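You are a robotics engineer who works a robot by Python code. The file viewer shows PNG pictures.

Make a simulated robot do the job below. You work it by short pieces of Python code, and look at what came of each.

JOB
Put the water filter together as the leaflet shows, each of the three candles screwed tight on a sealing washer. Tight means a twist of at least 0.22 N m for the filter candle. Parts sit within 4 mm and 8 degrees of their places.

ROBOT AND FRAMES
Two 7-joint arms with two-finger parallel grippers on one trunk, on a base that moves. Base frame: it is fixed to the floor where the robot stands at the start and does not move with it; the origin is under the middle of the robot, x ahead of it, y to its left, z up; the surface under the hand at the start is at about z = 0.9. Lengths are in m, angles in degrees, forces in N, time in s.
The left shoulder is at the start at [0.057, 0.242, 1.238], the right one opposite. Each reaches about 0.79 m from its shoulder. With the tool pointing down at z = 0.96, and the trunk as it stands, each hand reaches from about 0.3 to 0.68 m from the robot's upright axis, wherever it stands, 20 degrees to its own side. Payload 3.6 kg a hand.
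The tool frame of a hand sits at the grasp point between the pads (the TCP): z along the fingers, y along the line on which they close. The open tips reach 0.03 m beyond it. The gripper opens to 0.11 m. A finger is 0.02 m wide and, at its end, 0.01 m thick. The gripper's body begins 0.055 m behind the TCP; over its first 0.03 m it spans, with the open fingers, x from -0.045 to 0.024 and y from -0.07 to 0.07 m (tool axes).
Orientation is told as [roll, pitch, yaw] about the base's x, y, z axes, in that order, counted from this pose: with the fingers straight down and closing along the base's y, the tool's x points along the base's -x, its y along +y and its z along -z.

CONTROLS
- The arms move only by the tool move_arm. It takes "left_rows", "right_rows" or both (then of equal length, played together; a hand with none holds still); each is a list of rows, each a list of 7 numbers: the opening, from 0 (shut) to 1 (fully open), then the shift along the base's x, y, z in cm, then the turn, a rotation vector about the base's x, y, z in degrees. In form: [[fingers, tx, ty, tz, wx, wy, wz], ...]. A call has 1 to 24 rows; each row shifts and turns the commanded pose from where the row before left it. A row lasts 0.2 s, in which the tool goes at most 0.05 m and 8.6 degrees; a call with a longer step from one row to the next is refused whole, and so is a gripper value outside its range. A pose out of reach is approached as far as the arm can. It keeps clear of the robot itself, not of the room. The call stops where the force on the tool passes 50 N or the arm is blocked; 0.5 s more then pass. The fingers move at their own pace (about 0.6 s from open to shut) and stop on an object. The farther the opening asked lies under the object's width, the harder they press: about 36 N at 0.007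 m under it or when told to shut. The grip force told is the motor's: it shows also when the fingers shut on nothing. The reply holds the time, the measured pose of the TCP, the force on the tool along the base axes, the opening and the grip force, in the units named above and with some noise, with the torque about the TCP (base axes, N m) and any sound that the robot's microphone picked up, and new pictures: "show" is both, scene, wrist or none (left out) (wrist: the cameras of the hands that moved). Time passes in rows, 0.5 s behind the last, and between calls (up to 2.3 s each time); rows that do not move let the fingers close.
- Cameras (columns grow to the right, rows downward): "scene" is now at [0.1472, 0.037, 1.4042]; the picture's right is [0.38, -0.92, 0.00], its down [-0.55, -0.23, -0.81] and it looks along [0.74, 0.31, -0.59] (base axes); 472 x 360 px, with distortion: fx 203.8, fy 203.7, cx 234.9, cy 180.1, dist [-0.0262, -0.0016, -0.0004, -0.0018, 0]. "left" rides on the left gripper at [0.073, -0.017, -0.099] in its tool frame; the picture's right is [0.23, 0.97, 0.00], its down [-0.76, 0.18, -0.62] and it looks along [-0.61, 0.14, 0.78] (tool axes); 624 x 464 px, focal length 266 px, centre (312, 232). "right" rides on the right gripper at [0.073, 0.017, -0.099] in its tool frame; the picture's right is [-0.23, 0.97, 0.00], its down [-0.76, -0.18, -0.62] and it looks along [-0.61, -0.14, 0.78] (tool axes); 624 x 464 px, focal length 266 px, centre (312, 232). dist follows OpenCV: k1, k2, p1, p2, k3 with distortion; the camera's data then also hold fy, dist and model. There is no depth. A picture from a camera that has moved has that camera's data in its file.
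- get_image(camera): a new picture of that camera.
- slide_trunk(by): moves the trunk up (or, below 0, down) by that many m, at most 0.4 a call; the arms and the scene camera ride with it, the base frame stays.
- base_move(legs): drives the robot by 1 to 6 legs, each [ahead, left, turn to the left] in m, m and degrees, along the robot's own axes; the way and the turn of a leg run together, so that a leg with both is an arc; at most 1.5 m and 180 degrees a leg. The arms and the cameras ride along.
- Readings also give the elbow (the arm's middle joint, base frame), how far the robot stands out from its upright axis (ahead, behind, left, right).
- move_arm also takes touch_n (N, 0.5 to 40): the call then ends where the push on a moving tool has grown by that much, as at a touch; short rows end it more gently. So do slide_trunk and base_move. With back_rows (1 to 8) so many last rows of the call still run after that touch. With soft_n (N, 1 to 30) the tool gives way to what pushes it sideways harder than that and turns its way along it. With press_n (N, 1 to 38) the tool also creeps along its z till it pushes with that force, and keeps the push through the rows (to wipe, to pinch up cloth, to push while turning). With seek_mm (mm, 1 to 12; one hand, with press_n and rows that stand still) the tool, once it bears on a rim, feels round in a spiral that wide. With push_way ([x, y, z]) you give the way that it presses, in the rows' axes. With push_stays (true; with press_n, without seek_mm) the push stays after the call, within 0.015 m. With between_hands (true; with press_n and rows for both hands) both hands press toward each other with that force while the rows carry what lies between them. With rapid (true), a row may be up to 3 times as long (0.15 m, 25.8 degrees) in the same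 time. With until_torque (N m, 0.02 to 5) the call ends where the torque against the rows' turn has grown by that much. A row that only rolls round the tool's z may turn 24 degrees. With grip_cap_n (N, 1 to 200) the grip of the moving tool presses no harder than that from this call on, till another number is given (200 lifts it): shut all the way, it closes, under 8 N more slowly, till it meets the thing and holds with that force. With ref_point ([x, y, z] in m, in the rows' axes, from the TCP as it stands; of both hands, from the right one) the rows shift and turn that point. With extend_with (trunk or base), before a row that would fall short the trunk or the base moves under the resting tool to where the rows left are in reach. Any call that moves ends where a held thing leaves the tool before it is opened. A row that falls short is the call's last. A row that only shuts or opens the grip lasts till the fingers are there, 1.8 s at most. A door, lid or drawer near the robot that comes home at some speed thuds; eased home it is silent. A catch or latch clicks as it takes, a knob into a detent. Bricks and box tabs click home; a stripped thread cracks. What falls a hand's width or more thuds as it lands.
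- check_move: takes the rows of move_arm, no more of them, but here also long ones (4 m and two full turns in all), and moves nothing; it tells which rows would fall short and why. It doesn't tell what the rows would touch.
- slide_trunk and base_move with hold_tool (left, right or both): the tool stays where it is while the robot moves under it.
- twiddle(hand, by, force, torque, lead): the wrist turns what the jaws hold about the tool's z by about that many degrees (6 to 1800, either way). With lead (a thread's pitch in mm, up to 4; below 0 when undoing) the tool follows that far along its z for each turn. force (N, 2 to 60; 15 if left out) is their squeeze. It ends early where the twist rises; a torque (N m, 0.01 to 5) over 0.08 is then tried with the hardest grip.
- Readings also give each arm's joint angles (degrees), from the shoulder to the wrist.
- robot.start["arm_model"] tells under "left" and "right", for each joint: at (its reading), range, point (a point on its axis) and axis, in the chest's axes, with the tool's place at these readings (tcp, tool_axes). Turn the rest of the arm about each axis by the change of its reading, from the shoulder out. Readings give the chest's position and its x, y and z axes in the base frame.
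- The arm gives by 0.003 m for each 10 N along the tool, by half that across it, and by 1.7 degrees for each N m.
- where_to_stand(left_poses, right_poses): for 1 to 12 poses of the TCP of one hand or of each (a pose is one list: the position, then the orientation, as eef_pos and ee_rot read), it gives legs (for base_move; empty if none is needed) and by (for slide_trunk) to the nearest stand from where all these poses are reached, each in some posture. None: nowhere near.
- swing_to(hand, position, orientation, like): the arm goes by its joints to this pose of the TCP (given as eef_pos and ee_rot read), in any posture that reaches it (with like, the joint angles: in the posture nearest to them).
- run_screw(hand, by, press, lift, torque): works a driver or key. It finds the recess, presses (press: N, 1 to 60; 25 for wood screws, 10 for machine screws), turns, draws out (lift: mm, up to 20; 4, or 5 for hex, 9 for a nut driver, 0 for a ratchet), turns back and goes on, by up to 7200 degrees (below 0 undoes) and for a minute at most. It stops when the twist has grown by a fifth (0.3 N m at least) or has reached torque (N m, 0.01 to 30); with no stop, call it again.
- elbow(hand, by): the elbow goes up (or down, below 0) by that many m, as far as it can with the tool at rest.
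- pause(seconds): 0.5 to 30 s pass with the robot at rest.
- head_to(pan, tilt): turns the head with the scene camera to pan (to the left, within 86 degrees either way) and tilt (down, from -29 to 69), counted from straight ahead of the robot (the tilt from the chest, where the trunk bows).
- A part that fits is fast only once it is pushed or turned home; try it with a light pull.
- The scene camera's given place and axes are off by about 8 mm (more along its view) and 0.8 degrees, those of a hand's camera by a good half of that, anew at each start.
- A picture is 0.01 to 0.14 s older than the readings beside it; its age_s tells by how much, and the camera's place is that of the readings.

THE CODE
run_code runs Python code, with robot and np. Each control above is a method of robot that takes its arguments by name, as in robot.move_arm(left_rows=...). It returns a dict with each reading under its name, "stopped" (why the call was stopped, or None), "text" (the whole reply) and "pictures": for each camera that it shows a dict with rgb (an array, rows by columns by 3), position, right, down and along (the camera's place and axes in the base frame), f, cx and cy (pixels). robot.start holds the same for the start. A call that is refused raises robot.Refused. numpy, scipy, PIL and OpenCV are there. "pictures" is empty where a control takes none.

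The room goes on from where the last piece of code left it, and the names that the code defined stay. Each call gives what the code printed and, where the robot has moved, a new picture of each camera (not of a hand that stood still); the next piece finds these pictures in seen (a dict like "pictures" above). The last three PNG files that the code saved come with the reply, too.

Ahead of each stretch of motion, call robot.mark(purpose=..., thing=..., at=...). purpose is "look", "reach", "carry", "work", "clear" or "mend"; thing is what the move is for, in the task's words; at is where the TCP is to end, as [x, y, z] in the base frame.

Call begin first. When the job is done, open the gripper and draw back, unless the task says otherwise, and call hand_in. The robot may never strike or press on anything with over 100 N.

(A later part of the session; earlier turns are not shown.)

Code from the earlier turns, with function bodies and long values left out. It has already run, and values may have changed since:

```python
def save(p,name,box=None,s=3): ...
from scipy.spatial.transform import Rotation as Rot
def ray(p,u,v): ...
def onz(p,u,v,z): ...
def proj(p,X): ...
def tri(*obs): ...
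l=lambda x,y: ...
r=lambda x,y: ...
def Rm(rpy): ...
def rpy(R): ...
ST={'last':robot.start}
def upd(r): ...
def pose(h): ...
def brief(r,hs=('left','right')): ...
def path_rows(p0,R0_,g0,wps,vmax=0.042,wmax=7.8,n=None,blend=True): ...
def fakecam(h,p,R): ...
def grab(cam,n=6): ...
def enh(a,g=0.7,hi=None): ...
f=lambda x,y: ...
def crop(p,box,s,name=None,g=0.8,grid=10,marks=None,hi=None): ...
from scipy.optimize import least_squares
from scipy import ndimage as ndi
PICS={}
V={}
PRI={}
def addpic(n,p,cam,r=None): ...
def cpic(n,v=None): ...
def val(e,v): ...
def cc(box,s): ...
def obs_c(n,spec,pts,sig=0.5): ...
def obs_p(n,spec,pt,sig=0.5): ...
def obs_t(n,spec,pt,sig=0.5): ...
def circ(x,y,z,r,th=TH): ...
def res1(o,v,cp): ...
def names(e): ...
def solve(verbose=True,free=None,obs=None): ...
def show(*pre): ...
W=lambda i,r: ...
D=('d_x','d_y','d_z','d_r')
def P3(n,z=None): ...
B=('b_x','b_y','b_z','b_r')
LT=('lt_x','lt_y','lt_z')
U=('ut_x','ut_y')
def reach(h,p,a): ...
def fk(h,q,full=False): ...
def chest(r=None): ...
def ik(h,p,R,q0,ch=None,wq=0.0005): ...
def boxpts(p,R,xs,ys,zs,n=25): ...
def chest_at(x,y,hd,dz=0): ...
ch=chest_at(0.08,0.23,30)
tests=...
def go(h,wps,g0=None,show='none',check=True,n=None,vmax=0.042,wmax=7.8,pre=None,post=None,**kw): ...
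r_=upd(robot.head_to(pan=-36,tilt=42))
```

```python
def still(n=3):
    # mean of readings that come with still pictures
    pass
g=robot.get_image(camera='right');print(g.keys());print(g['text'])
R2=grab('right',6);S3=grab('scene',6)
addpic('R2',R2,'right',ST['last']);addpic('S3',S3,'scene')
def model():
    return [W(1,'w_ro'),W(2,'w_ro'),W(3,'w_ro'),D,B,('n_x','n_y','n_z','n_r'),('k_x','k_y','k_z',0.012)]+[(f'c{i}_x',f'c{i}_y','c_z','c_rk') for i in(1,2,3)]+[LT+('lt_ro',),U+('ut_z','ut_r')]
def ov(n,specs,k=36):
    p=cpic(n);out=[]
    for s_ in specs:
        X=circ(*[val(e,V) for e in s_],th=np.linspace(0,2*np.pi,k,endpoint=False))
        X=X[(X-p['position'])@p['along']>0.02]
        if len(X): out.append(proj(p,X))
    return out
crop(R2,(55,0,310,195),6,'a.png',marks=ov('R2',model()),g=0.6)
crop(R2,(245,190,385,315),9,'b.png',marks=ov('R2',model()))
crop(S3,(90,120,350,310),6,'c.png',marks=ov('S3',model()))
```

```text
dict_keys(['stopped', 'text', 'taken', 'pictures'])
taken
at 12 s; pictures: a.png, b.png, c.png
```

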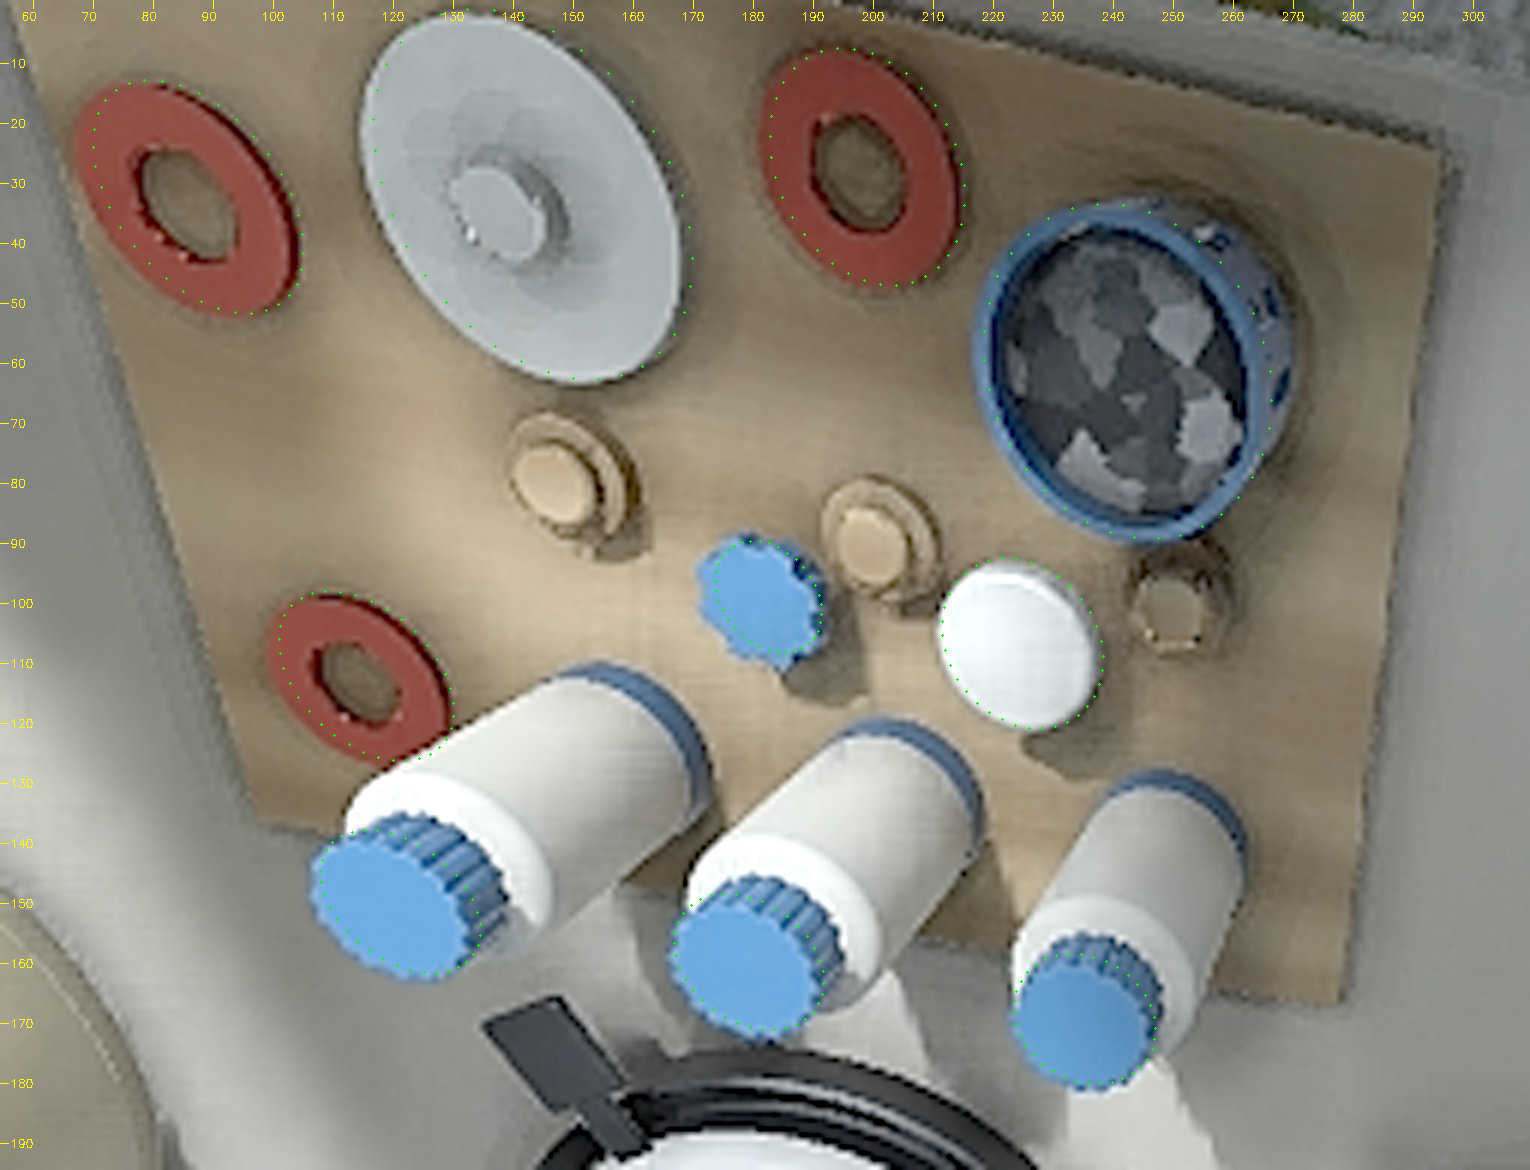

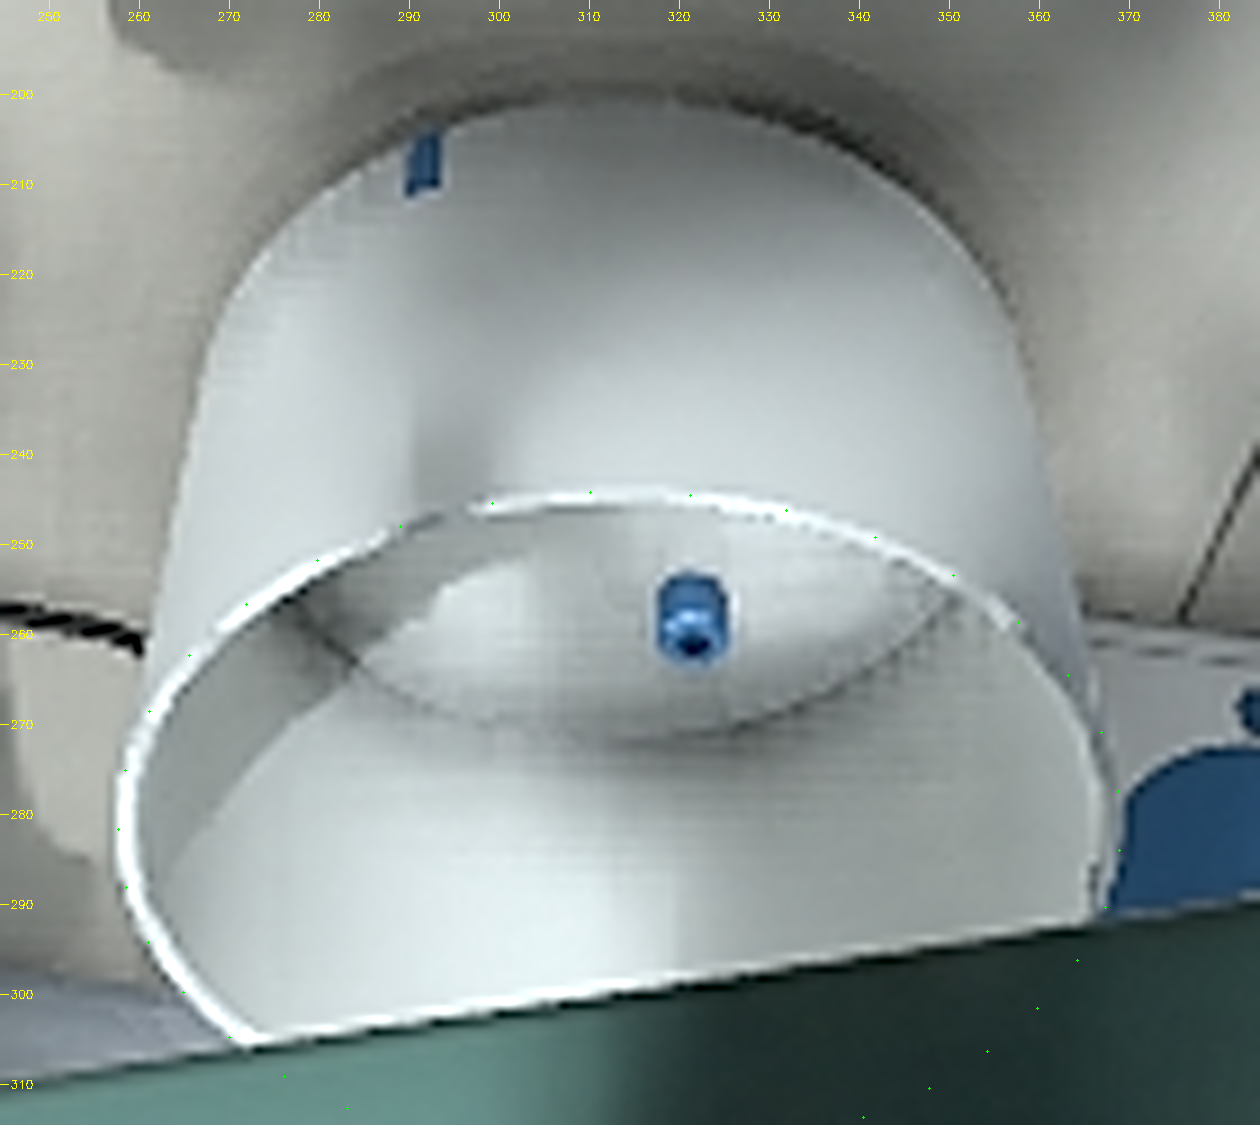

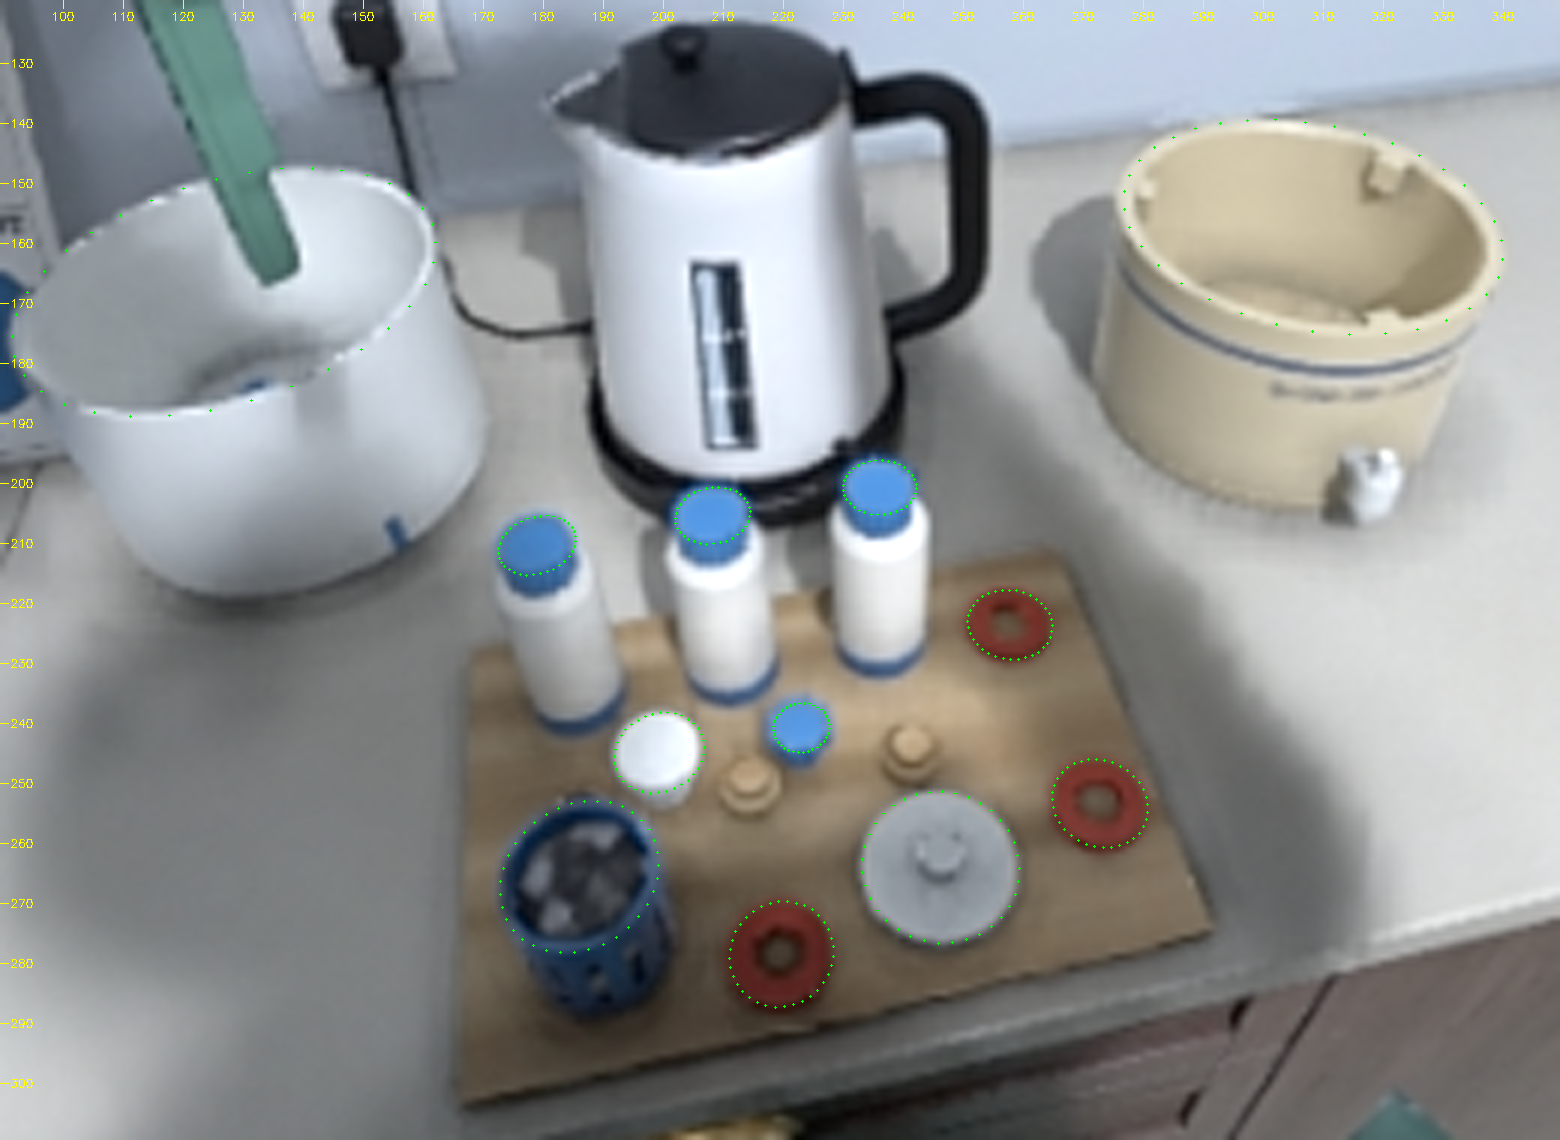

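```python
def snap(n,spec,arcs=((0,360),),rng=2.5,step=15,sign=0,thr=4,sig=0.5,add=True,sm=0.6):
    p=cpic(n);a=[val(e,V) for e in spec];img=p['rgbf'] if 'rgbf' in p else p['rgb'].astype(float)
    img=ndi.gaussian_filter(img,(sm,sm,0));out=[]
    for a0,a1 in arcs:
        for t in np.radians(np.arange(a0,a1,step)):
            q=proj(p,circ(*a,th=np.array([t-0.02,t,t+0.02])));d=q[2]-q[0];nn=np.array([d[1],-d[0]])/np.linalg.norm(d);dd=d/np.linalg.norm(d)
            if nn@(proj(p,circ(a[0],a[1],a[2],a[3]*1.02,th=np.array([t])))[0]-q[1])<0: nn=-nn
            if not(3<q[1][0]<img.shape[1]-4 and 3<q[1][1]<img.shape[0]-4): continue
            ts=np.arange(-rng,rng+0.01,0.1);prof=0
            for w in(-0.7,0,0.7):
                xy=q[1]+ts[:,None]*nn+w*dd
                prof=prof+np.stack([ndi.map_coordinates(img[...,c],[xy[:,1],xy[:,0]],order=3,mode='nearest',prefilter=False) for c in range(3)],1)/3
            g=np.gradient(prof,0.1,axis=0);m=np.linalg.norm(g,axis=1) if sign==0 else sign*g.sum(1)/1.73
            i=m.argmax()
            if 0<i<len(ts)-1 and m[i]>thr: out.append(q[1]+ts[i]*nn)
    if add and out: obs_c(n,spec,out,sig)
    return np.array(out)
a2=cc((55,0),6);b3=cc((245,190),9);s3=cc((90,120),6)
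V.update(k_r=0.0135,ut_ri=0.093,ut_zf=0.915,s0_x=0.76,s0_y=0.545,s0_z=0.93)
mk=[]
for i in(1,2): mk.append(snap('R2',W(i,'w_ro'),rng=3.5,sig=0.7))
mk.append(snap('R2',D,rng=3))
obs_c('R2',W(1,'w_ri'),a2([(138,175),(165,148),(215,175),(240,235),(212,262),(165,235)]));obs_c('R2',W(2,'w_ri'),a2([(812,160),(845,113),(890,140),(906,195),(872,233),(830,210)]))
obs_c('R2',W(3,'w_ri'),a2([(312,668),(342,643),(385,665),(401,705),(372,729),(330,708)]))
obs_c('R2',B,a2([(972,350),(1000,255),(1100,202),(1190,235),(1250,320),(1268,410),(1235,505),(1150,543),(1060,510),(995,435)]))
obs_c('R2',('n_x','n_y','n_z','n_r'),a2([(938,625),(962,575),(1005,563),(1070,600),(1098,665),(1075,715),(1030,730),(965,695)]))
for spec,pt in[(P3('d','d_zk'),(497,213)),(P3('k'),(760,603)),(P3('p1','p_z'),(553,485)),(P3('p2','p_z'),(873,546)),(P3('c1','c_z'),(395,912)),(P3('c2','c_z'),(748,970)),(P3('c3','c_z'),(1085,1025)),(P3('q2','zb'),(1442,152)),(P3('q3','zb'),(254,822))]: obs_p('R2',spec,a2([pt]),0.6)
obs_c('R2',('c1_x','c1_y','zb','c_r'),a2([(600,662),(660,685),(700,730),(712,775)]));obs_c('R2',('c2_x','c2_y','zb','c_r'),a2([(880,718),(940,738),(975,780),(984,820)]));obs_c('R2',('c3_x','c3_y','zb','c_r'),a2([(1125,782),(1170,769),(1220,793),(1248,845)]))
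obs_c('R2',U+('ut_z','ut_r'),b3([(116,830),(135,735),(215,628),(350,543),(520,492),(620,483),(760,498),(900,545),(1020,615),(1100,720),(1120,820),(150,960),(205,1025)]),0.6)
obs_c('R2',U+('ut_z','ut_ri'),b3([(137,830),(158,740),(230,640),(360,558),(520,510),(620,504),(760,516),(900,565),(1010,633),(1080,725),(1098,820),(170,950),(230,1015)]),0.6)
obs_c('R2',U+('ut_zb','ut_r'),b3([(235,300),(300,215),(380,160),(500,115),(620,100),(760,120),(860,165),(950,235),(1005,320)]),0.8)
obs_c('R2',U+('ut_zf','ut_ri'),b3([(310,615),(370,675),(470,722),(620,740),(760,722),(880,668),(945,610)]),0.8)
obs_p('R2',P3('m'),b3([(425,163)]));obs_p('S3',P3('m'),s3([(398,535)]));obs_p('R2',P3('s0'),b3([(693,642)]))
PRI['s0_z']=(0.93,0.01)
for i in(1,2,3): snap('S3',W(i,'w_ro'),step=45,rng=1.5,sig=0.7)
snap('S3',D,step=45,rng=1.5,sig=0.7)
obs_c('S3',LT+('lt_ro',),s3([(1118,200),(1150,148),(1270,120),(1390,140),(1470,190),(1500,255),(1460,312),(1350,338),(1230,312),(1150,265)]),0.7)
obs_c('S3',LT+('lt_ri',),s3([(1135,205),(1170,152),(1280,132),(1460,200),(1485,255),(1440,303),(1330,322),(1230,298),(1160,255)]),0.7)
obs_c('S3',('lt_x','lt_y','zt','lt_ro'),s3([(1098,380),(1125,440),(1190,487),(1290,510),(1420,470)]),0.8)
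obs_p('S3',P3('tap'),s3([(1381,458)]))
obs_c('S3',U+('ut_z','ut_r'),s3([(15,335),(60,250),(160,198),(310,167),(400,185),(436,245),(400,320),(300,378),(140,417),(50,395)]),0.7)
solve();show('right','scene','z','w','d_','k_','n_','c','b_','lt','tap','ut','m_','s0')
print({k:round(V[k],4) for k in V if k.startswith(('R2.j','R1.j'))})
```

```text
cost 160.9 n 667
  big L0 ('q1_x', 'q1_y', 'zb') [-1.3 -0.1]
  big L1 ('ut_x', 'ut_y', 'ut_z', 'ut_r') [ 0.7 -2.6 -4.3  0.7 -0.2 -1.8 -1.7]
right.0=0.0013(0.5), right.1=-0.0008(0.7), right.2=0.0073(0.8), right.3=0.0045(1.9), right.4=0.0053(1.5), right.5=0.0018(1.5)
scene.0=0.0005(1.5), scene.1=-0.0030(1.7), scene.2=-0.0037(1.0), scene.3=0.0026(2.7), scene.4=-0.0083(2.3), scene.5=0.0054(1.6)
zb=0.9065(1.2), zt=0.8993(2.0)
w_h=0.0030(0.5), w_ro=0.0203(0.1), w_ri=0.0100(0.1), w1_x=0.4690(0.8), w1_y=0.1326(0.5), w2_x=0.4222(0.8), w2_y=0.2697(0.5), w3_x=0.5643(1.0), w3_y=0.1531(0.6)
d_x=0.4479(0.8), d_y=0.2038(0.5), d_z=0.9146(1.2), d_r=0.0314(0.1), d_zk=0.9248(1.4)
k_x=0.5099(1.0), k_y=0.2556(0.7), k_z=0.9254(1.5), k_r=0.0135(0.0)
n_x=0.5013(0.9), n_y=0.3157(0.6), n_z=0.9312(1.3), n_r=0.0185(0.2)
c1_x=0.5635(0.9), c1_y=0.2153(0.6), c2_x=0.5563(0.9), c2_y=0.2846(0.6), c3_x=0.5487(0.9), c3_y=0.3546(0.6), c_z=1.0144(1.1), c_r=0.0214(0.3), c_rk=0.0152(0.4)
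b_x=0.4347(0.7), b_y=0.3384(0.5), b_z=0.9652(1.1), b_r=0.0284(0.1)
lt_x=0.7196(2.0), lt_y=-0.0272(0.7), lt_z=1.0228(1.6), lt_ro=0.0963(0.6), lt_ri=0.0885(0.6)
tap_x=0.6040(2.7), tap_y=-0.0362(1.1), tap_z=0.9592(3.4)
ut_x=0.7194(1.1), ut_y=0.5137(0.8), ut_z=1.0316(0.9), ut_r=0.0969(0.4), ut_zb=0.9070(1.3), ut_ri=0.0930(0.4), ut_zf=0.9109(1.8)
m_x=0.6438(1.6), m_y=0.4500(1.1), m_z=0.9214(1.9)
s0_x=0.7513(9.4), s0_y=0.5428(3.7), s0_z=0.9301(10.0)
{'R1.j0': 0.0001, 'R1.j1': 0.0001, 'R1.j2': 0.0, 'R1.j3': -0.0001, 'R1.j4': 0.0001, 'R1.j5': -0.0017, 'R2.j0': -0.0001, 'R2.j1': -0.0001, 'R2.j2': 0.0001, 'R2.j3': 0.0003, 'R2.j4': 0.0001, 'R2.j5': 0.0018}
at 12 s; pictures: none, as the robot has not moved
```

```python
bx,by=V['b_x'],V['b_y']
robot.mark(purpose='reach',thing='stone basket',at=[bx,by,0.973])
go('right',[([bx,by+0.004,1.06],[0,0,18],0.72),([bx,by,1.01],[0,0,15],0.7),([bx,by,0.973],[0,0,15],0.7)],vmax=0.036)
R3=grab('right',3);addpic('R3',R3,'right',ST['last'])
crop(R3,(120,0,520,300),3,'a.png',marks=ov('R3',model()),grid=20,g=0.6)
```

```text
t 14.6 stopped None
right pos [0.4348, 0.3387, 0.9726] rot [0.2, -0.2, 15.0] F [0.6, -0.7, 0.5] T [0.0, 0.0, -0.03] w 0.0776 gf 0.1 
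   q [104.3, 25.9, -113.2, 120.3, -117.1, 82.0, -95.3] elb [0.5568, 0.0977, 1.2675]
  >> right joints allow a turn about the tool's z of: [300.0, -80.0]
at 15 s; pictures: scene, right, a.png
```

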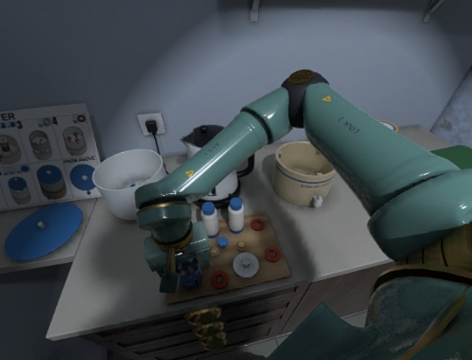

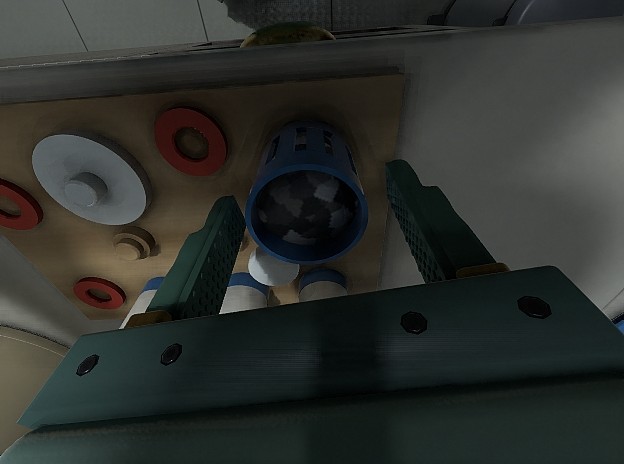

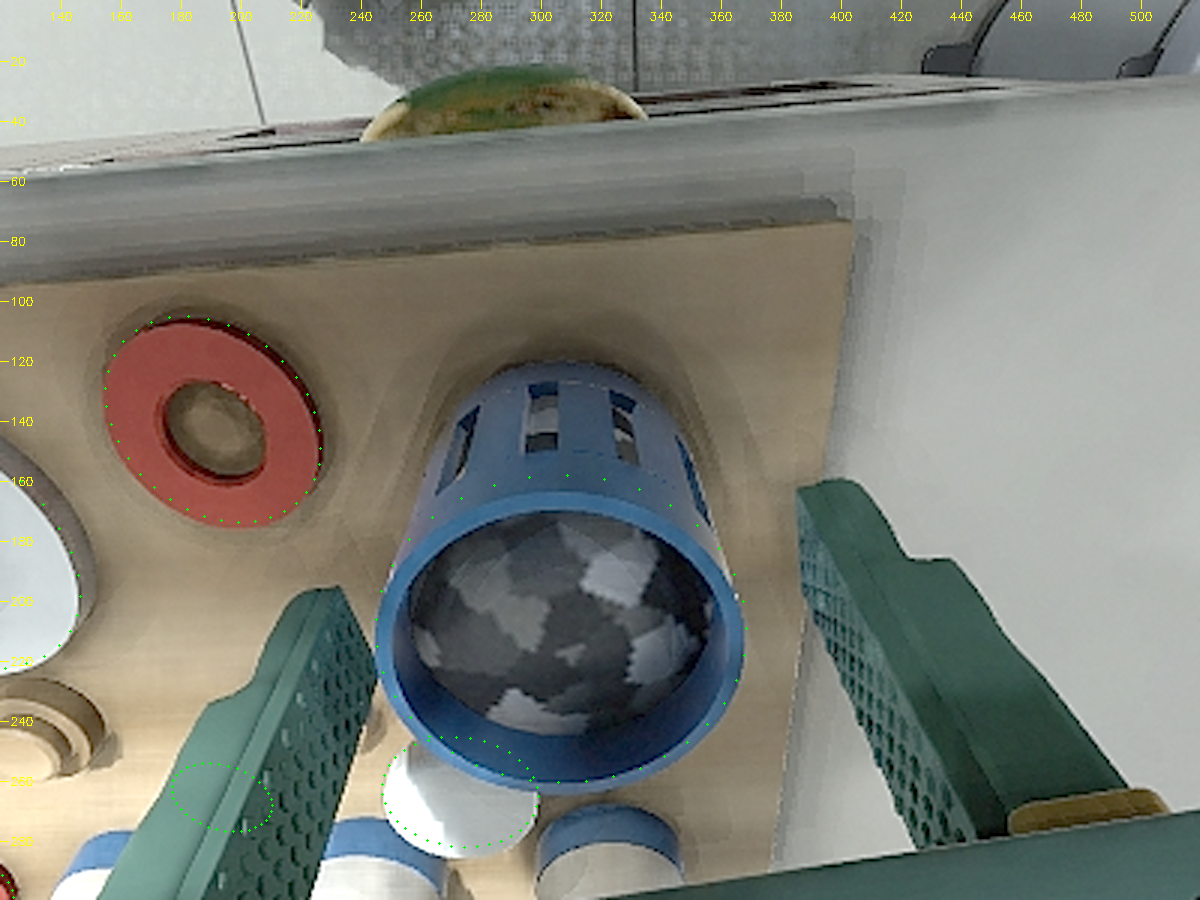

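```python
a3=cc((120,0),3)
V['b_ri']=0.025
obs_c('R3',B,a3([(376,630),(400,565),(470,510),(570,491),(660,515),(725,575),(745,645),(720,720),(650,775),(560,793),(470,772),(400,710)]))
obs_c('R3',B[:3]+('b_ri',),a3([(394,630),(420,570),(480,525),(570,510),(650,532),(708,585),(726,645),(700,712),(640,762),(560,780),(475,760),(412,700)]))
obs_c('R3',('b_x','b_y','zb','b_r'),a3([(470,392),(510,368),(560,359),(620,368),(660,395)]))
snap('R3',W(2,'w_ri'),rng=2.5,step=30,sig=0.8)
obs_c('R3',W(2,'w_ro'),a3([(104,395),(130,340),(185,323),(250,345),(300,395),(320,460),(295,510),(240,527),(170,503),(120,450)]))
obs_c('R3',('w2_x','w2_y','zb','w_ro'),a3([(200,319),(262,346),(308,395)]))
obs_c('R3',('n_x','n_y','n_z','n_r'),a3([(382,795),(400,832),(460,857),(520,840),(539,805),(395,760)]))
obs_p('R3',P3('q2','zb'),a3([(851,220)]),0.8)
obs_c('R3',('c3_x','c3_y','zb','c_r'),a3([(545,838),(570,812),(610,804),(655,817),(680,850)]))
solve();show('right','scene','z','w','d_','k_','n_','c','b_','lt','tap','f')
print({k:round(V[k],4) for k in V if k.startswith(('R2.j','R1.j','R3.j'))})
crop(R3,(0,60,400,340),3.6,'a.png',marks=ov('R3',model()),grid=20,g=0.6)
```

```text
cost 197.1 n 739
  big L0 ('q1_x', 'q1_y', 'zb') [-1.3 -0.2]
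  big L1 ('ut_x', 'ut_y', 'ut_z', 'ut_r') [ 0.7 -2.7 -4.5  0.4 -0.4 -2.1 -2. ]
right.0=0.0011(0.5), right.1=-0.0016(0.6), right.2=0.0073(0.8), right.3=0.0018(1.4), right.4=0.0054(1.3), right.5=0.0014(1.3)
scene.0=0.0006(1.4), scene.1=-0.0034(1.7), scene.2=-0.0033(1.0), scene.3=0.0031(2.7), scene.4=-0.0084(2.3), scene.5=0.0051(1.6)
zb=0.9072(1.0), zt=0.8999(2.0)
w_h=0.0029(0.4), w_ro=0.0202(0.1), w_ri=0.0099(0.1), w1_x=0.4697(0.7), w1_y=0.1326(0.4), w2_x=0.4227(0.6), w2_y=0.2695(0.4), w3_x=0.5649(0.8), w3_y=0.1531(0.5)
d_x=0.4486(0.6), d_y=0.2038(0.4), d_z=0.9152(1.0), d_r=0.0313(0.1), d_zk=0.9254(1.3)
k_x=0.5104(0.9), k_y=0.2555(0.6), k_z=0.9262(1.4), k_r=0.0135(0.0)
n_x=0.5016(0.8), n_y=0.3156(0.4), n_z=0.9326(1.1), n_r=0.0186(0.2)
c1_x=0.5638(0.8), c1_y=0.2153(0.5), c2_x=0.5566(0.8), c2_y=0.2845(0.4), c3_x=0.5490(0.8), c3_y=0.3547(0.4), c_z=1.0151(1.0), c_r=0.0212(0.3), c_rk=0.0152(0.4)
b_x=0.4353(0.7), b_y=0.3381(0.4), b_z=0.9662(0.9), b_r=0.0281(0.1), b_ri=0.0252(0.1)
lt_x=0.7203(1.8), lt_y=-0.0270(0.6), lt_z=1.0232(1.6), lt_ro=0.0963(0.5), lt_ri=0.0885(0.6)
tap_x=0.6046(2.7), tap_y=-0.0360(1.0), tap_z=0.9598(3.4)
fxp=0.0096(0.3), fxm=-0.0093(0.3), fz=0.0294(0.7), fyp=0.0553(0.4), fym=-0.0553(0.4)
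{'R1.j0': 0.0002, 'R1.j1': 0.0004, 'R1.j2': -0.0001, 'R1.j3': 0.0001, 'R1.j4': 0.001, 'R1.j5': -0.0009, 'R2.j0': -0.0002, 'R2.j1': -0.0, 'R2.j2': -0.0, 'R2.j3': 0.0005, 'R2.j4': -0.0001, 'R2.j5': 0.0013, 'R3.j0': 0.0, 'R3.j1': -0.0005, 'R3.j2': 0.0002, 'R3.j3': -0.0005, 'R3.j4': -0.0007, 'R3.j5': -0.0003}
at 15 s; pictures: a.png
```

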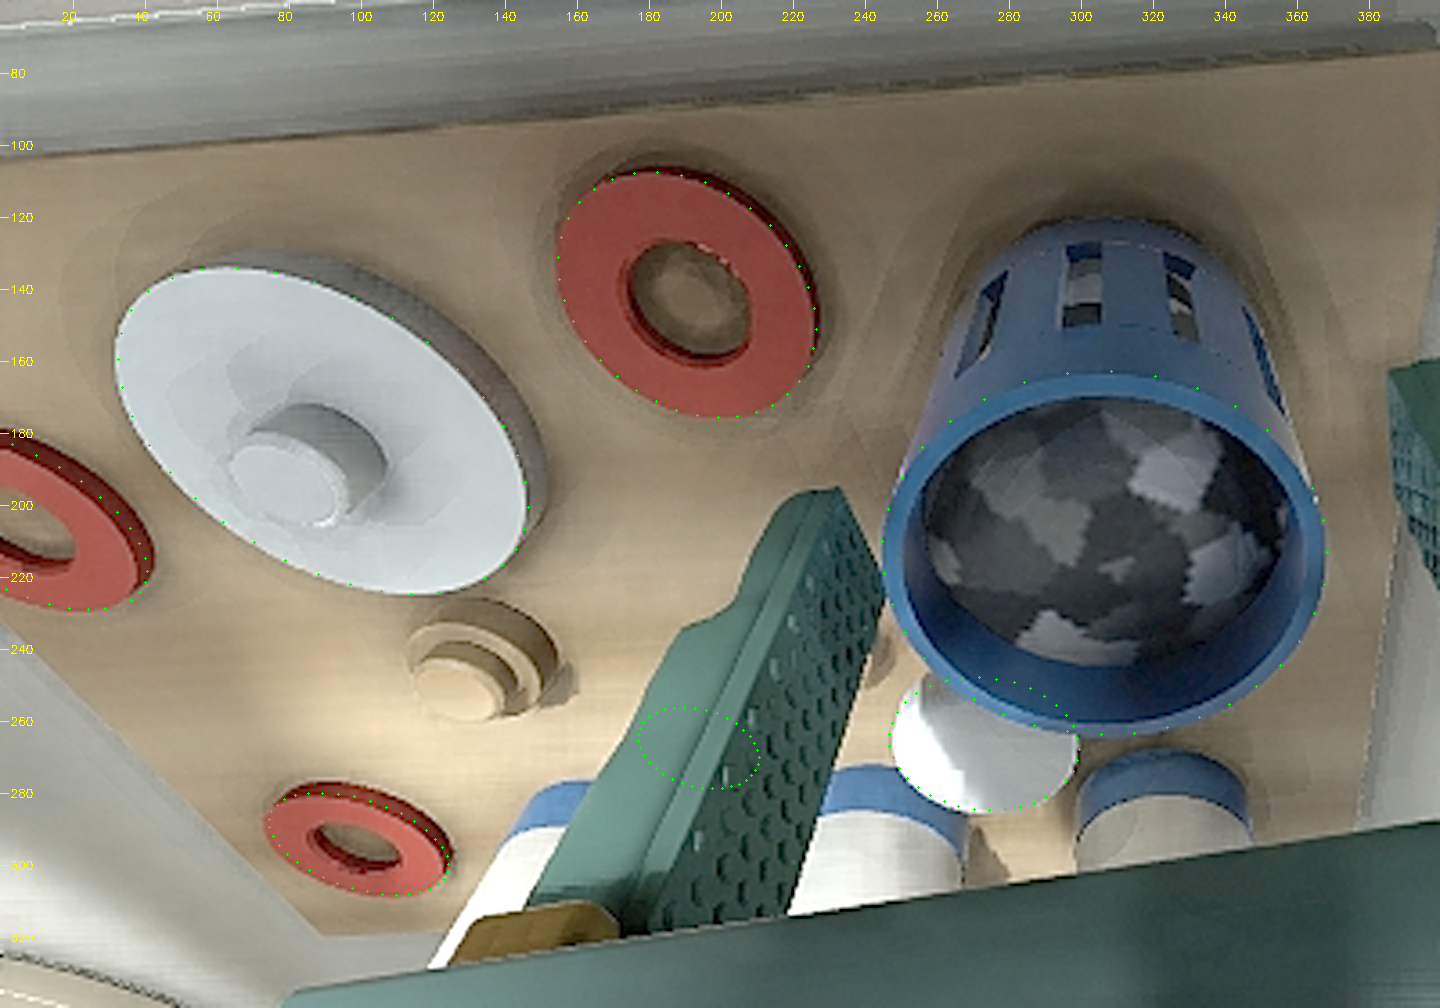

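```python
def grip(h,g,n=1,**kw):
    r=upd(robot.move_arm(**{h+'_rows':[[g,0,0,0,0,0,0]]*n},**kw));ST['g_'+h]=g;brief(r,(h,));return r
grip('right',0.0,grip_cap_n=20)
assert ST['last']['right_width']>0.05
robot.mark(purpose='carry',thing='stone basket',at=[V['lt_x'],V['lt_y'],0.977])
go('right',[([bx,by,1.04],[0,0,15],0),([0.47,0.29,1.11],[0,0,8],0),([0.62,0.10,1.125],[0,0,-15],0),([V['lt_x'],V['lt_y'],1.105],[0,0,-25],0)],vmax=0.04)
R4=grab('right',4);addpic('R4',R4,'right',ST['last'])
crop(R4,(130,20,500,310),4,'a.png',marks=ov('R4',[LT+('lt_ro',),LT+('lt_ri',),('lt_x','lt_y',0.91,0.032),('lt_x','lt_y',0.91,'lt_ri')],72),grid=20,g=0.7)
```

```text
t 16.1 stopped None
right pos [0.4349, 0.3393, 0.974] rot [-0.1, -0.1, 15.1] F [0.3, 0.1, 0.1] T [0.01, -0.02, 0.01] w 0.0561 gf 17.6 
   q [104.4, 25.9, -113.2, 120.2, -116.9, 82.1, -95.4] elb [0.5568, 0.0977, 1.2675]
  >> right joints allow a turn about the tool's z of: [300.0, -80.0]
t 19.9 stopped None
right pos [0.7197, -0.0307, 1.1045] rot [0.3, -0.1, -24.9] F [0.3, -0.2, -1.5] T [0.02, 0.03, -0.01] w 0.0561 gf 17.9 
   q [134.4, 78.3, -125.1, 85.7, -120.2, 113.6, -157.4] elb [0.4709, -0.1679, 1.2757]
  >> right joints allow a turn about the tool's z of: [330.0, -10.0]
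at 20 s; pictures: scene, right, a.png
```

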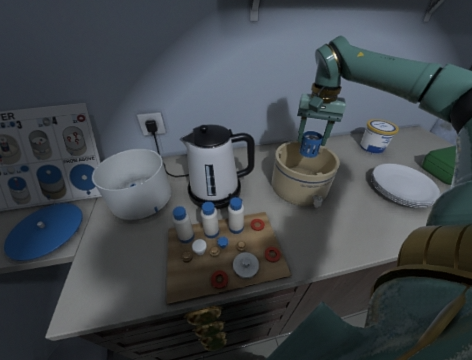

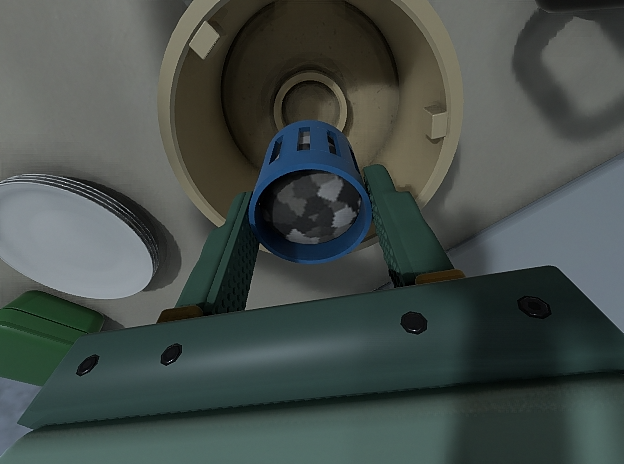

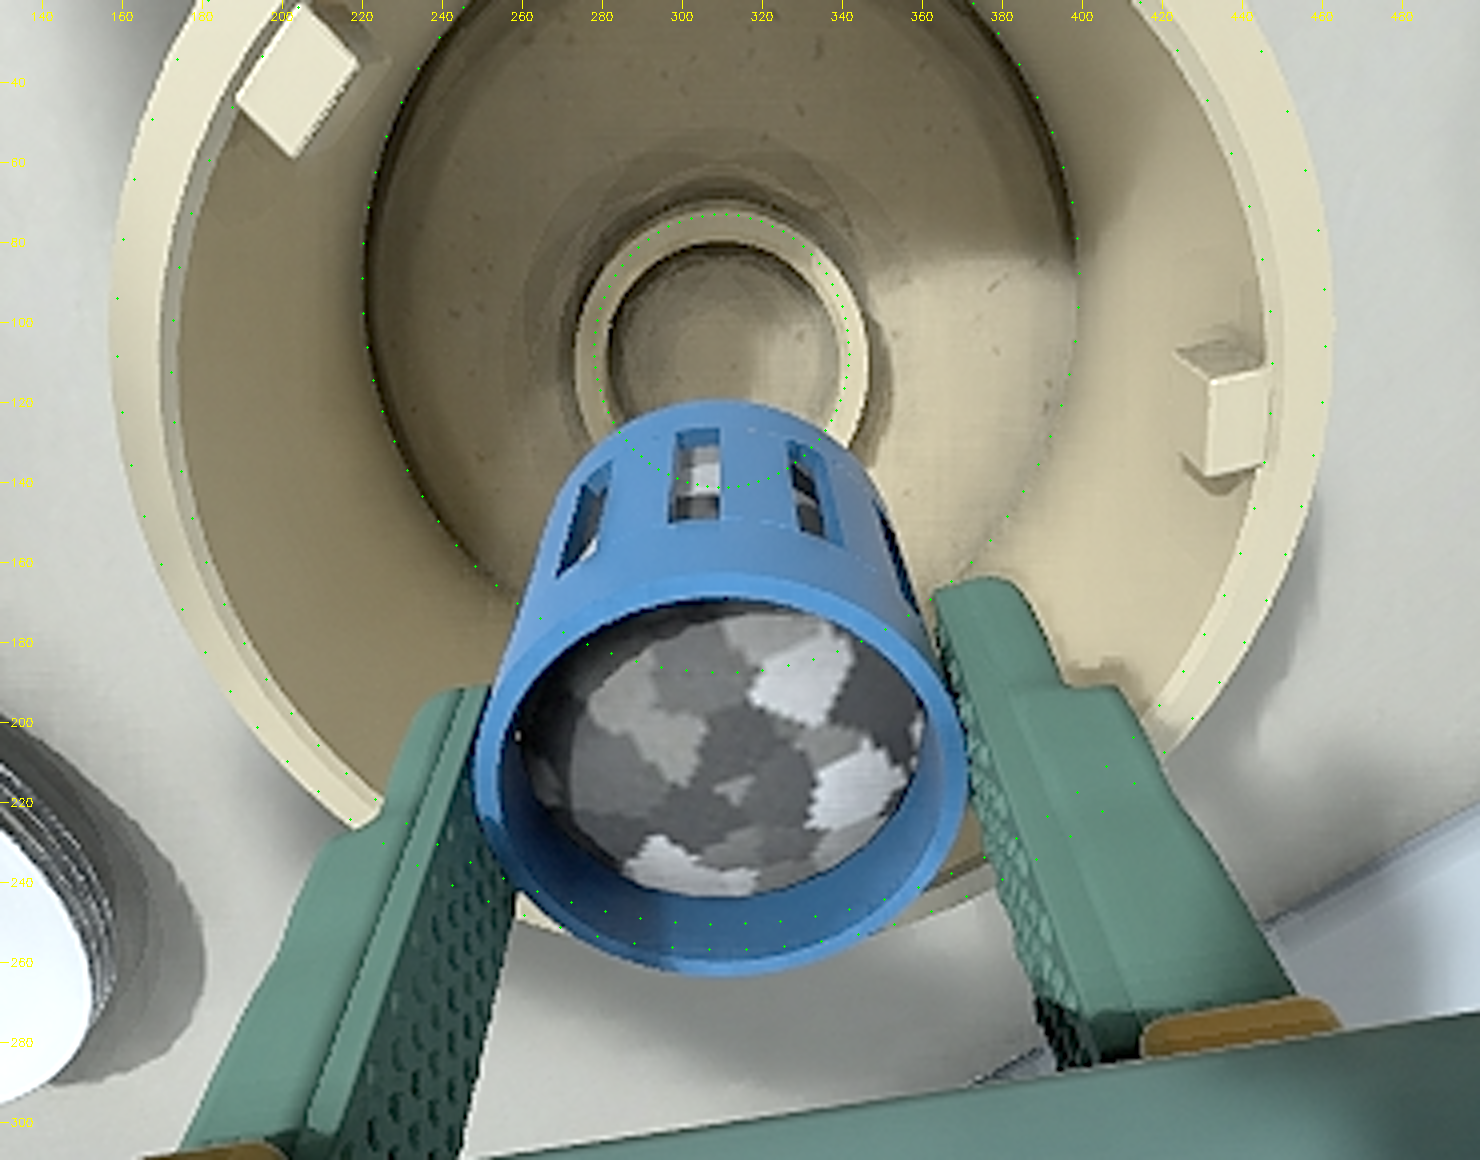

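```python
def camT(p):
    A=np.stack([p['right'],p['down'],p['along']],1);U_,_,Vt=np.linalg.svd(A);return np.array(p['position']),U_@Vt
ms=[]
for n in('R1','R2','R3','R4'):
    p=PICS[n];o,A=camT(p);ms.append(np.r_[p['tR'].T@(o-p['tp']),Rot.from_matrix(p['tR'].T@A).as_rotvec()]);print(ms[-1])
MNT=np.median(ms,0)
def tcp_of(p):
    o,A=camT(p);R=A@Rot.from_rotvec(MNT[3:]).as_matrix().T;return o-R@MNT[:3],R
print(tcp_of(R4)[0],rpy(tcp_of(R4)[1]))
print([robot.get_image(camera='right')['pictures']['right']['position'] for i in range(3)])
a4=cc((130,20),4)
V.update(se_z=0.922,se_ri=0.029,se_ro=0.036,lt_zf=0.908,lt_rc=0.09,lt_zc=1.02)
obs_c('R4',LT+('lt_ro',),a4([(109,300),(125,150),(165,40),(118,480),(160,600),(240,720),(345,820),(1333,310),(1310,130),(1265,20),(1315,490),(1260,630),(1180,735)]))
obs_c('R4',LT+('lt_rc',),a4([(160,310),(175,170),(225,40),(172,470),(215,590),(290,710),(370,795),(1283,310),(1262,160),(1200,30),(1265,490),(1215,610),(1150,705)]),0.8)
obs_c('R4',('lt_x','lt_y','lt_zf','lt_ri'),a4([(366,290),(380,150),(430,30),(385,430),(450,545),(1078,250),(1050,110),(985,15),(1060,420),(990,545)]),1.0)
PRI['se_z']=(0.92,0.005);PRI['se_ri']=(0.029,0.0006);PRI['lt_zf']=(0.908,0.003)
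V.update(se_x=V['lt_x'],se_y=V['lt_y'])
snap('R4',('lt_x','lt_y','se_z','se_ri'),arcs=((50,270),),rng=3,sign=1)
obs_c('R4',('lt_x','lt_y','se_z','se_ro'),a4([(575,350),(600,265),(660,220),(720,207),(800,230),(850,285),(868,360),(855,430),(585,410)]))
solve();show('lt','se','tap')
p=cpic('R4')
lugs=[a4([(238,98),(293,157),(358,65),(303,5)]),a4([(1212,380),(1268,368),(1262,463),(1205,477)])]
for L_ in lugs:
    X=np.array([onz(p,*q,V['lt_z']-0.008) for q in L_]);d=X[:,:2]-[V['lt_x'],V['lt_y']];print(np.hypot(*d.T),np.degrees(np.arctan2(d[:,1],d[:,0])))
def fit_held(pic,circs,x0):
    """circs: list of (dz,r,pts); fit offset (x,y,z) of a held upright part in the base axes"""
    p=cpic(pic)
    def F(x):
        return np.concatenate([res1(('c',0,(x[0],x[1],x[2]+dz,r),np.array(pts),1),V,{0:p}) for dz,r,pts in circs])
    so=least_squares(F,x0,x_scale=0.001);return so.x,np.sqrt((so.fun**2).mean())
t=tcp_of(R4)[0]
hb,e=fit_held('R4',[(0,V['b_r'],a4([(474,760),(505,675),(600,598),(720,572),(840,600),(935,675),(970,770),(935,875),(840,950),(720,977),(600,950),(510,880)])),(-0.059,V['b_r'],a4([(600,445),(660,410),(720,399),(790,413),(845,450)]))],t-[0,0,0.007])
print(hb,hb-t,e)
crop(R4,(240,50,400,170),8,'a.png',marks=ov('R4',[('lt_x','lt_y','se_z','se_ri'),('lt_x','lt_y','se_z','se_ro')],72),g=0.7)
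```

```text
[ 0.0739  0.0163 -0.0979 -0.4772 -0.6059  1.7228]
[ 0.0724  0.0158 -0.0995 -0.4819 -0.6012  1.7206]
[ 0.0727  0.0169 -0.1004 -0.4775 -0.5999  1.7228]
[ 0.0728  0.0186 -0.0994 -0.4767 -0.6007  1.7219]
[ 0.7204 -0.0289  1.1044] [  0.2788  -0.0659 -24.878 ]
[array([0.6611, 0.0164, 1.2039]), array([0.6611, 0.0164, 1.2039]), array([0.6611, 0.0164, 1.2039])]
cost 260.1 n 807
  big L0 ('q1_x', 'q1_y', 'zb') [-1.3 -0.2]
  big L1 ('ut_x', 'ut_y', 'ut_z', 'ut_r') [ 0.4 -2.6 -4.3  0.6 -0.5 -2.1 -2. ]
  big R4 ('lt_x', 'lt_y', 'lt_z', 'lt_ro') [ 1.2  0.1  0.4 -1.8 -2.2 -1.2 -0.3  0.8 -0.2  0.2 -0.6 -1.   0.5]
  big R4 ('lt_x', 'lt_y', 'lt_z', 'lt_rc') [ 0.9 -2.  -3.8  0.9  1.7  1.9  1.2  0.3 -1.9 -1.8  0.9  2.2  3.1]
lt_x=0.7191(0.7), lt_y=-0.0265(0.6), lt_z=1.0240(0.9), lt_ro=0.0967(0.4), lt_ri=0.0883(0.4), lt_zf=0.9118(1.8), lt_rc=0.0894(0.4), lt_zc=1.0200(0.0)
se_z=0.9289(1.7), se_ri=0.0279(0.2), se_ro=0.0346(0.2), se_x=0.7203(0.0), se_y=-0.0270(0.0)
tap_x=0.6042(2.6), tap_y=-0.0358(1.0), tap_z=0.9600(3.3)
[0.0887 0.0798 0.0793 0.088 ] [-168.9446 -167.9888 -179.2206 -178.826 ]
[0.0814 0.09   0.0911 0.082 ] [67.2934 66.9906 57.2044 56.1328]
[ 0.7217 -0.0293  1.0968] [ 0.0013 -0.0004 -0.0077] 0.2838476183599467
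at 20 s; pictures: a.png
```

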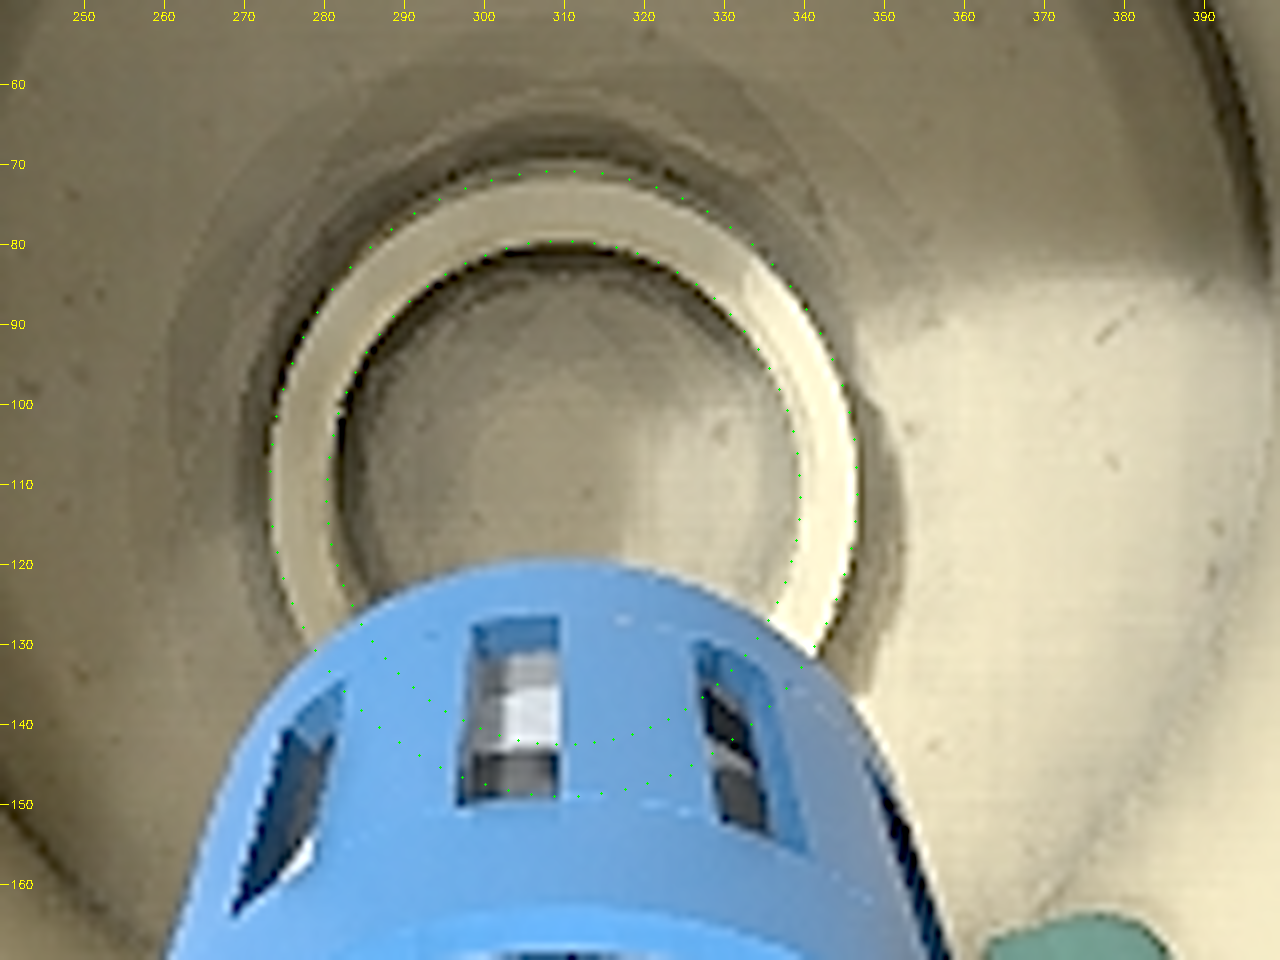

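```python
MNT=np.mean(ms,0);MNT[:3]=[0.073,0.017,-0.0992]
_pose0=pose
def pose(h):
    if h!='right': return _pose0(h)
    return tcp_of(robot.get_image(camera='right')['pictures']['right'])
for n in('R1','R2','R3','R4'): PICS[n]['tp'],PICS[n]['tR']=tcp_of(PICS[n])
def newpic(n,k=4,cam='right'):
    p=grab(cam,k);addpic(n,p,cam)
    if cam=='right': PICS[n]['tp'],PICS[n]['tR']=tcp_of(p)
    return PICS[n]
solve(False);show('right','lt','se')
t=tcp_of(R4)[0]
HB=[(0,V['b_r'],a4([(474,760),(505,675),(600,598),(720,572),(840,600),(935,675),(970,770),(935,875),(840,950),(720,977),(600,950),(510,880)])),(-0.059,V['b_r'],a4([(600,445),(660,410),(720,399),(790,413),(845,450)]))]
hb,e=fit_held('R4',HB,t-[0,0,0.007]);off=hb-t;print(off)
tgt=np.array([V['lt_x'],V['lt_y'],0.937+0.059])-off
go('right',[(tgt,[0,0,-25],0)],vmax=0.03)
R5=newpic('R5');print(R5['tp'],tgt)
crop(R5,(230,60,390,200),8,'a.png',marks=ov('R5',[('lt_x','lt_y','se_z','se_ri'),('lt_x','lt_y','se_z','se_ro')],72),g=0.7)
```

```text
right.0=0.0000(0.4), right.1=-0.0022(0.6), right.2=0.0082(0.7), right.3=0.0020(1.3), right.4=0.0056(1.4), right.5=0.0023(1.2)
lt_x=0.7183(0.7), lt_y=-0.0274(0.6), lt_z=1.0237(1.0), lt_ro=0.0967(0.4), lt_ri=0.0882(0.4), lt_zf=0.9117(1.8), lt_rc=0.0894(0.4), lt_zc=1.0200(0.0)
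se_z=0.9286(1.7), se_ri=0.0279(0.2), se_ro=0.0346(0.2), se_x=0.7203(0.0), se_y=-0.0270(0.0)
[ 0.0005 -0.001  -0.0082]
t 21.3 stopped None
right pos [0.7169, -0.0257, 1.0044] rot [0.1, 0.1, -24.9] F [-0.1, -0.6, -0.9] T [0.0, -0.02, -0.02] w 0.0561 gf 17.4 
   q [118.9, 78.9, -124.7, 87.3, -112.7, 93.1, -146.6] elb [0.4755, -0.1704, 1.2521]
  >> right joints allow a turn about the tool's z of: [320.0, -20.0]
[ 0.7173 -0.0242  1.005 ] [ 0.7179 -0.0265  1.0042]
at 21 s; pictures: scene, right, a.png
```

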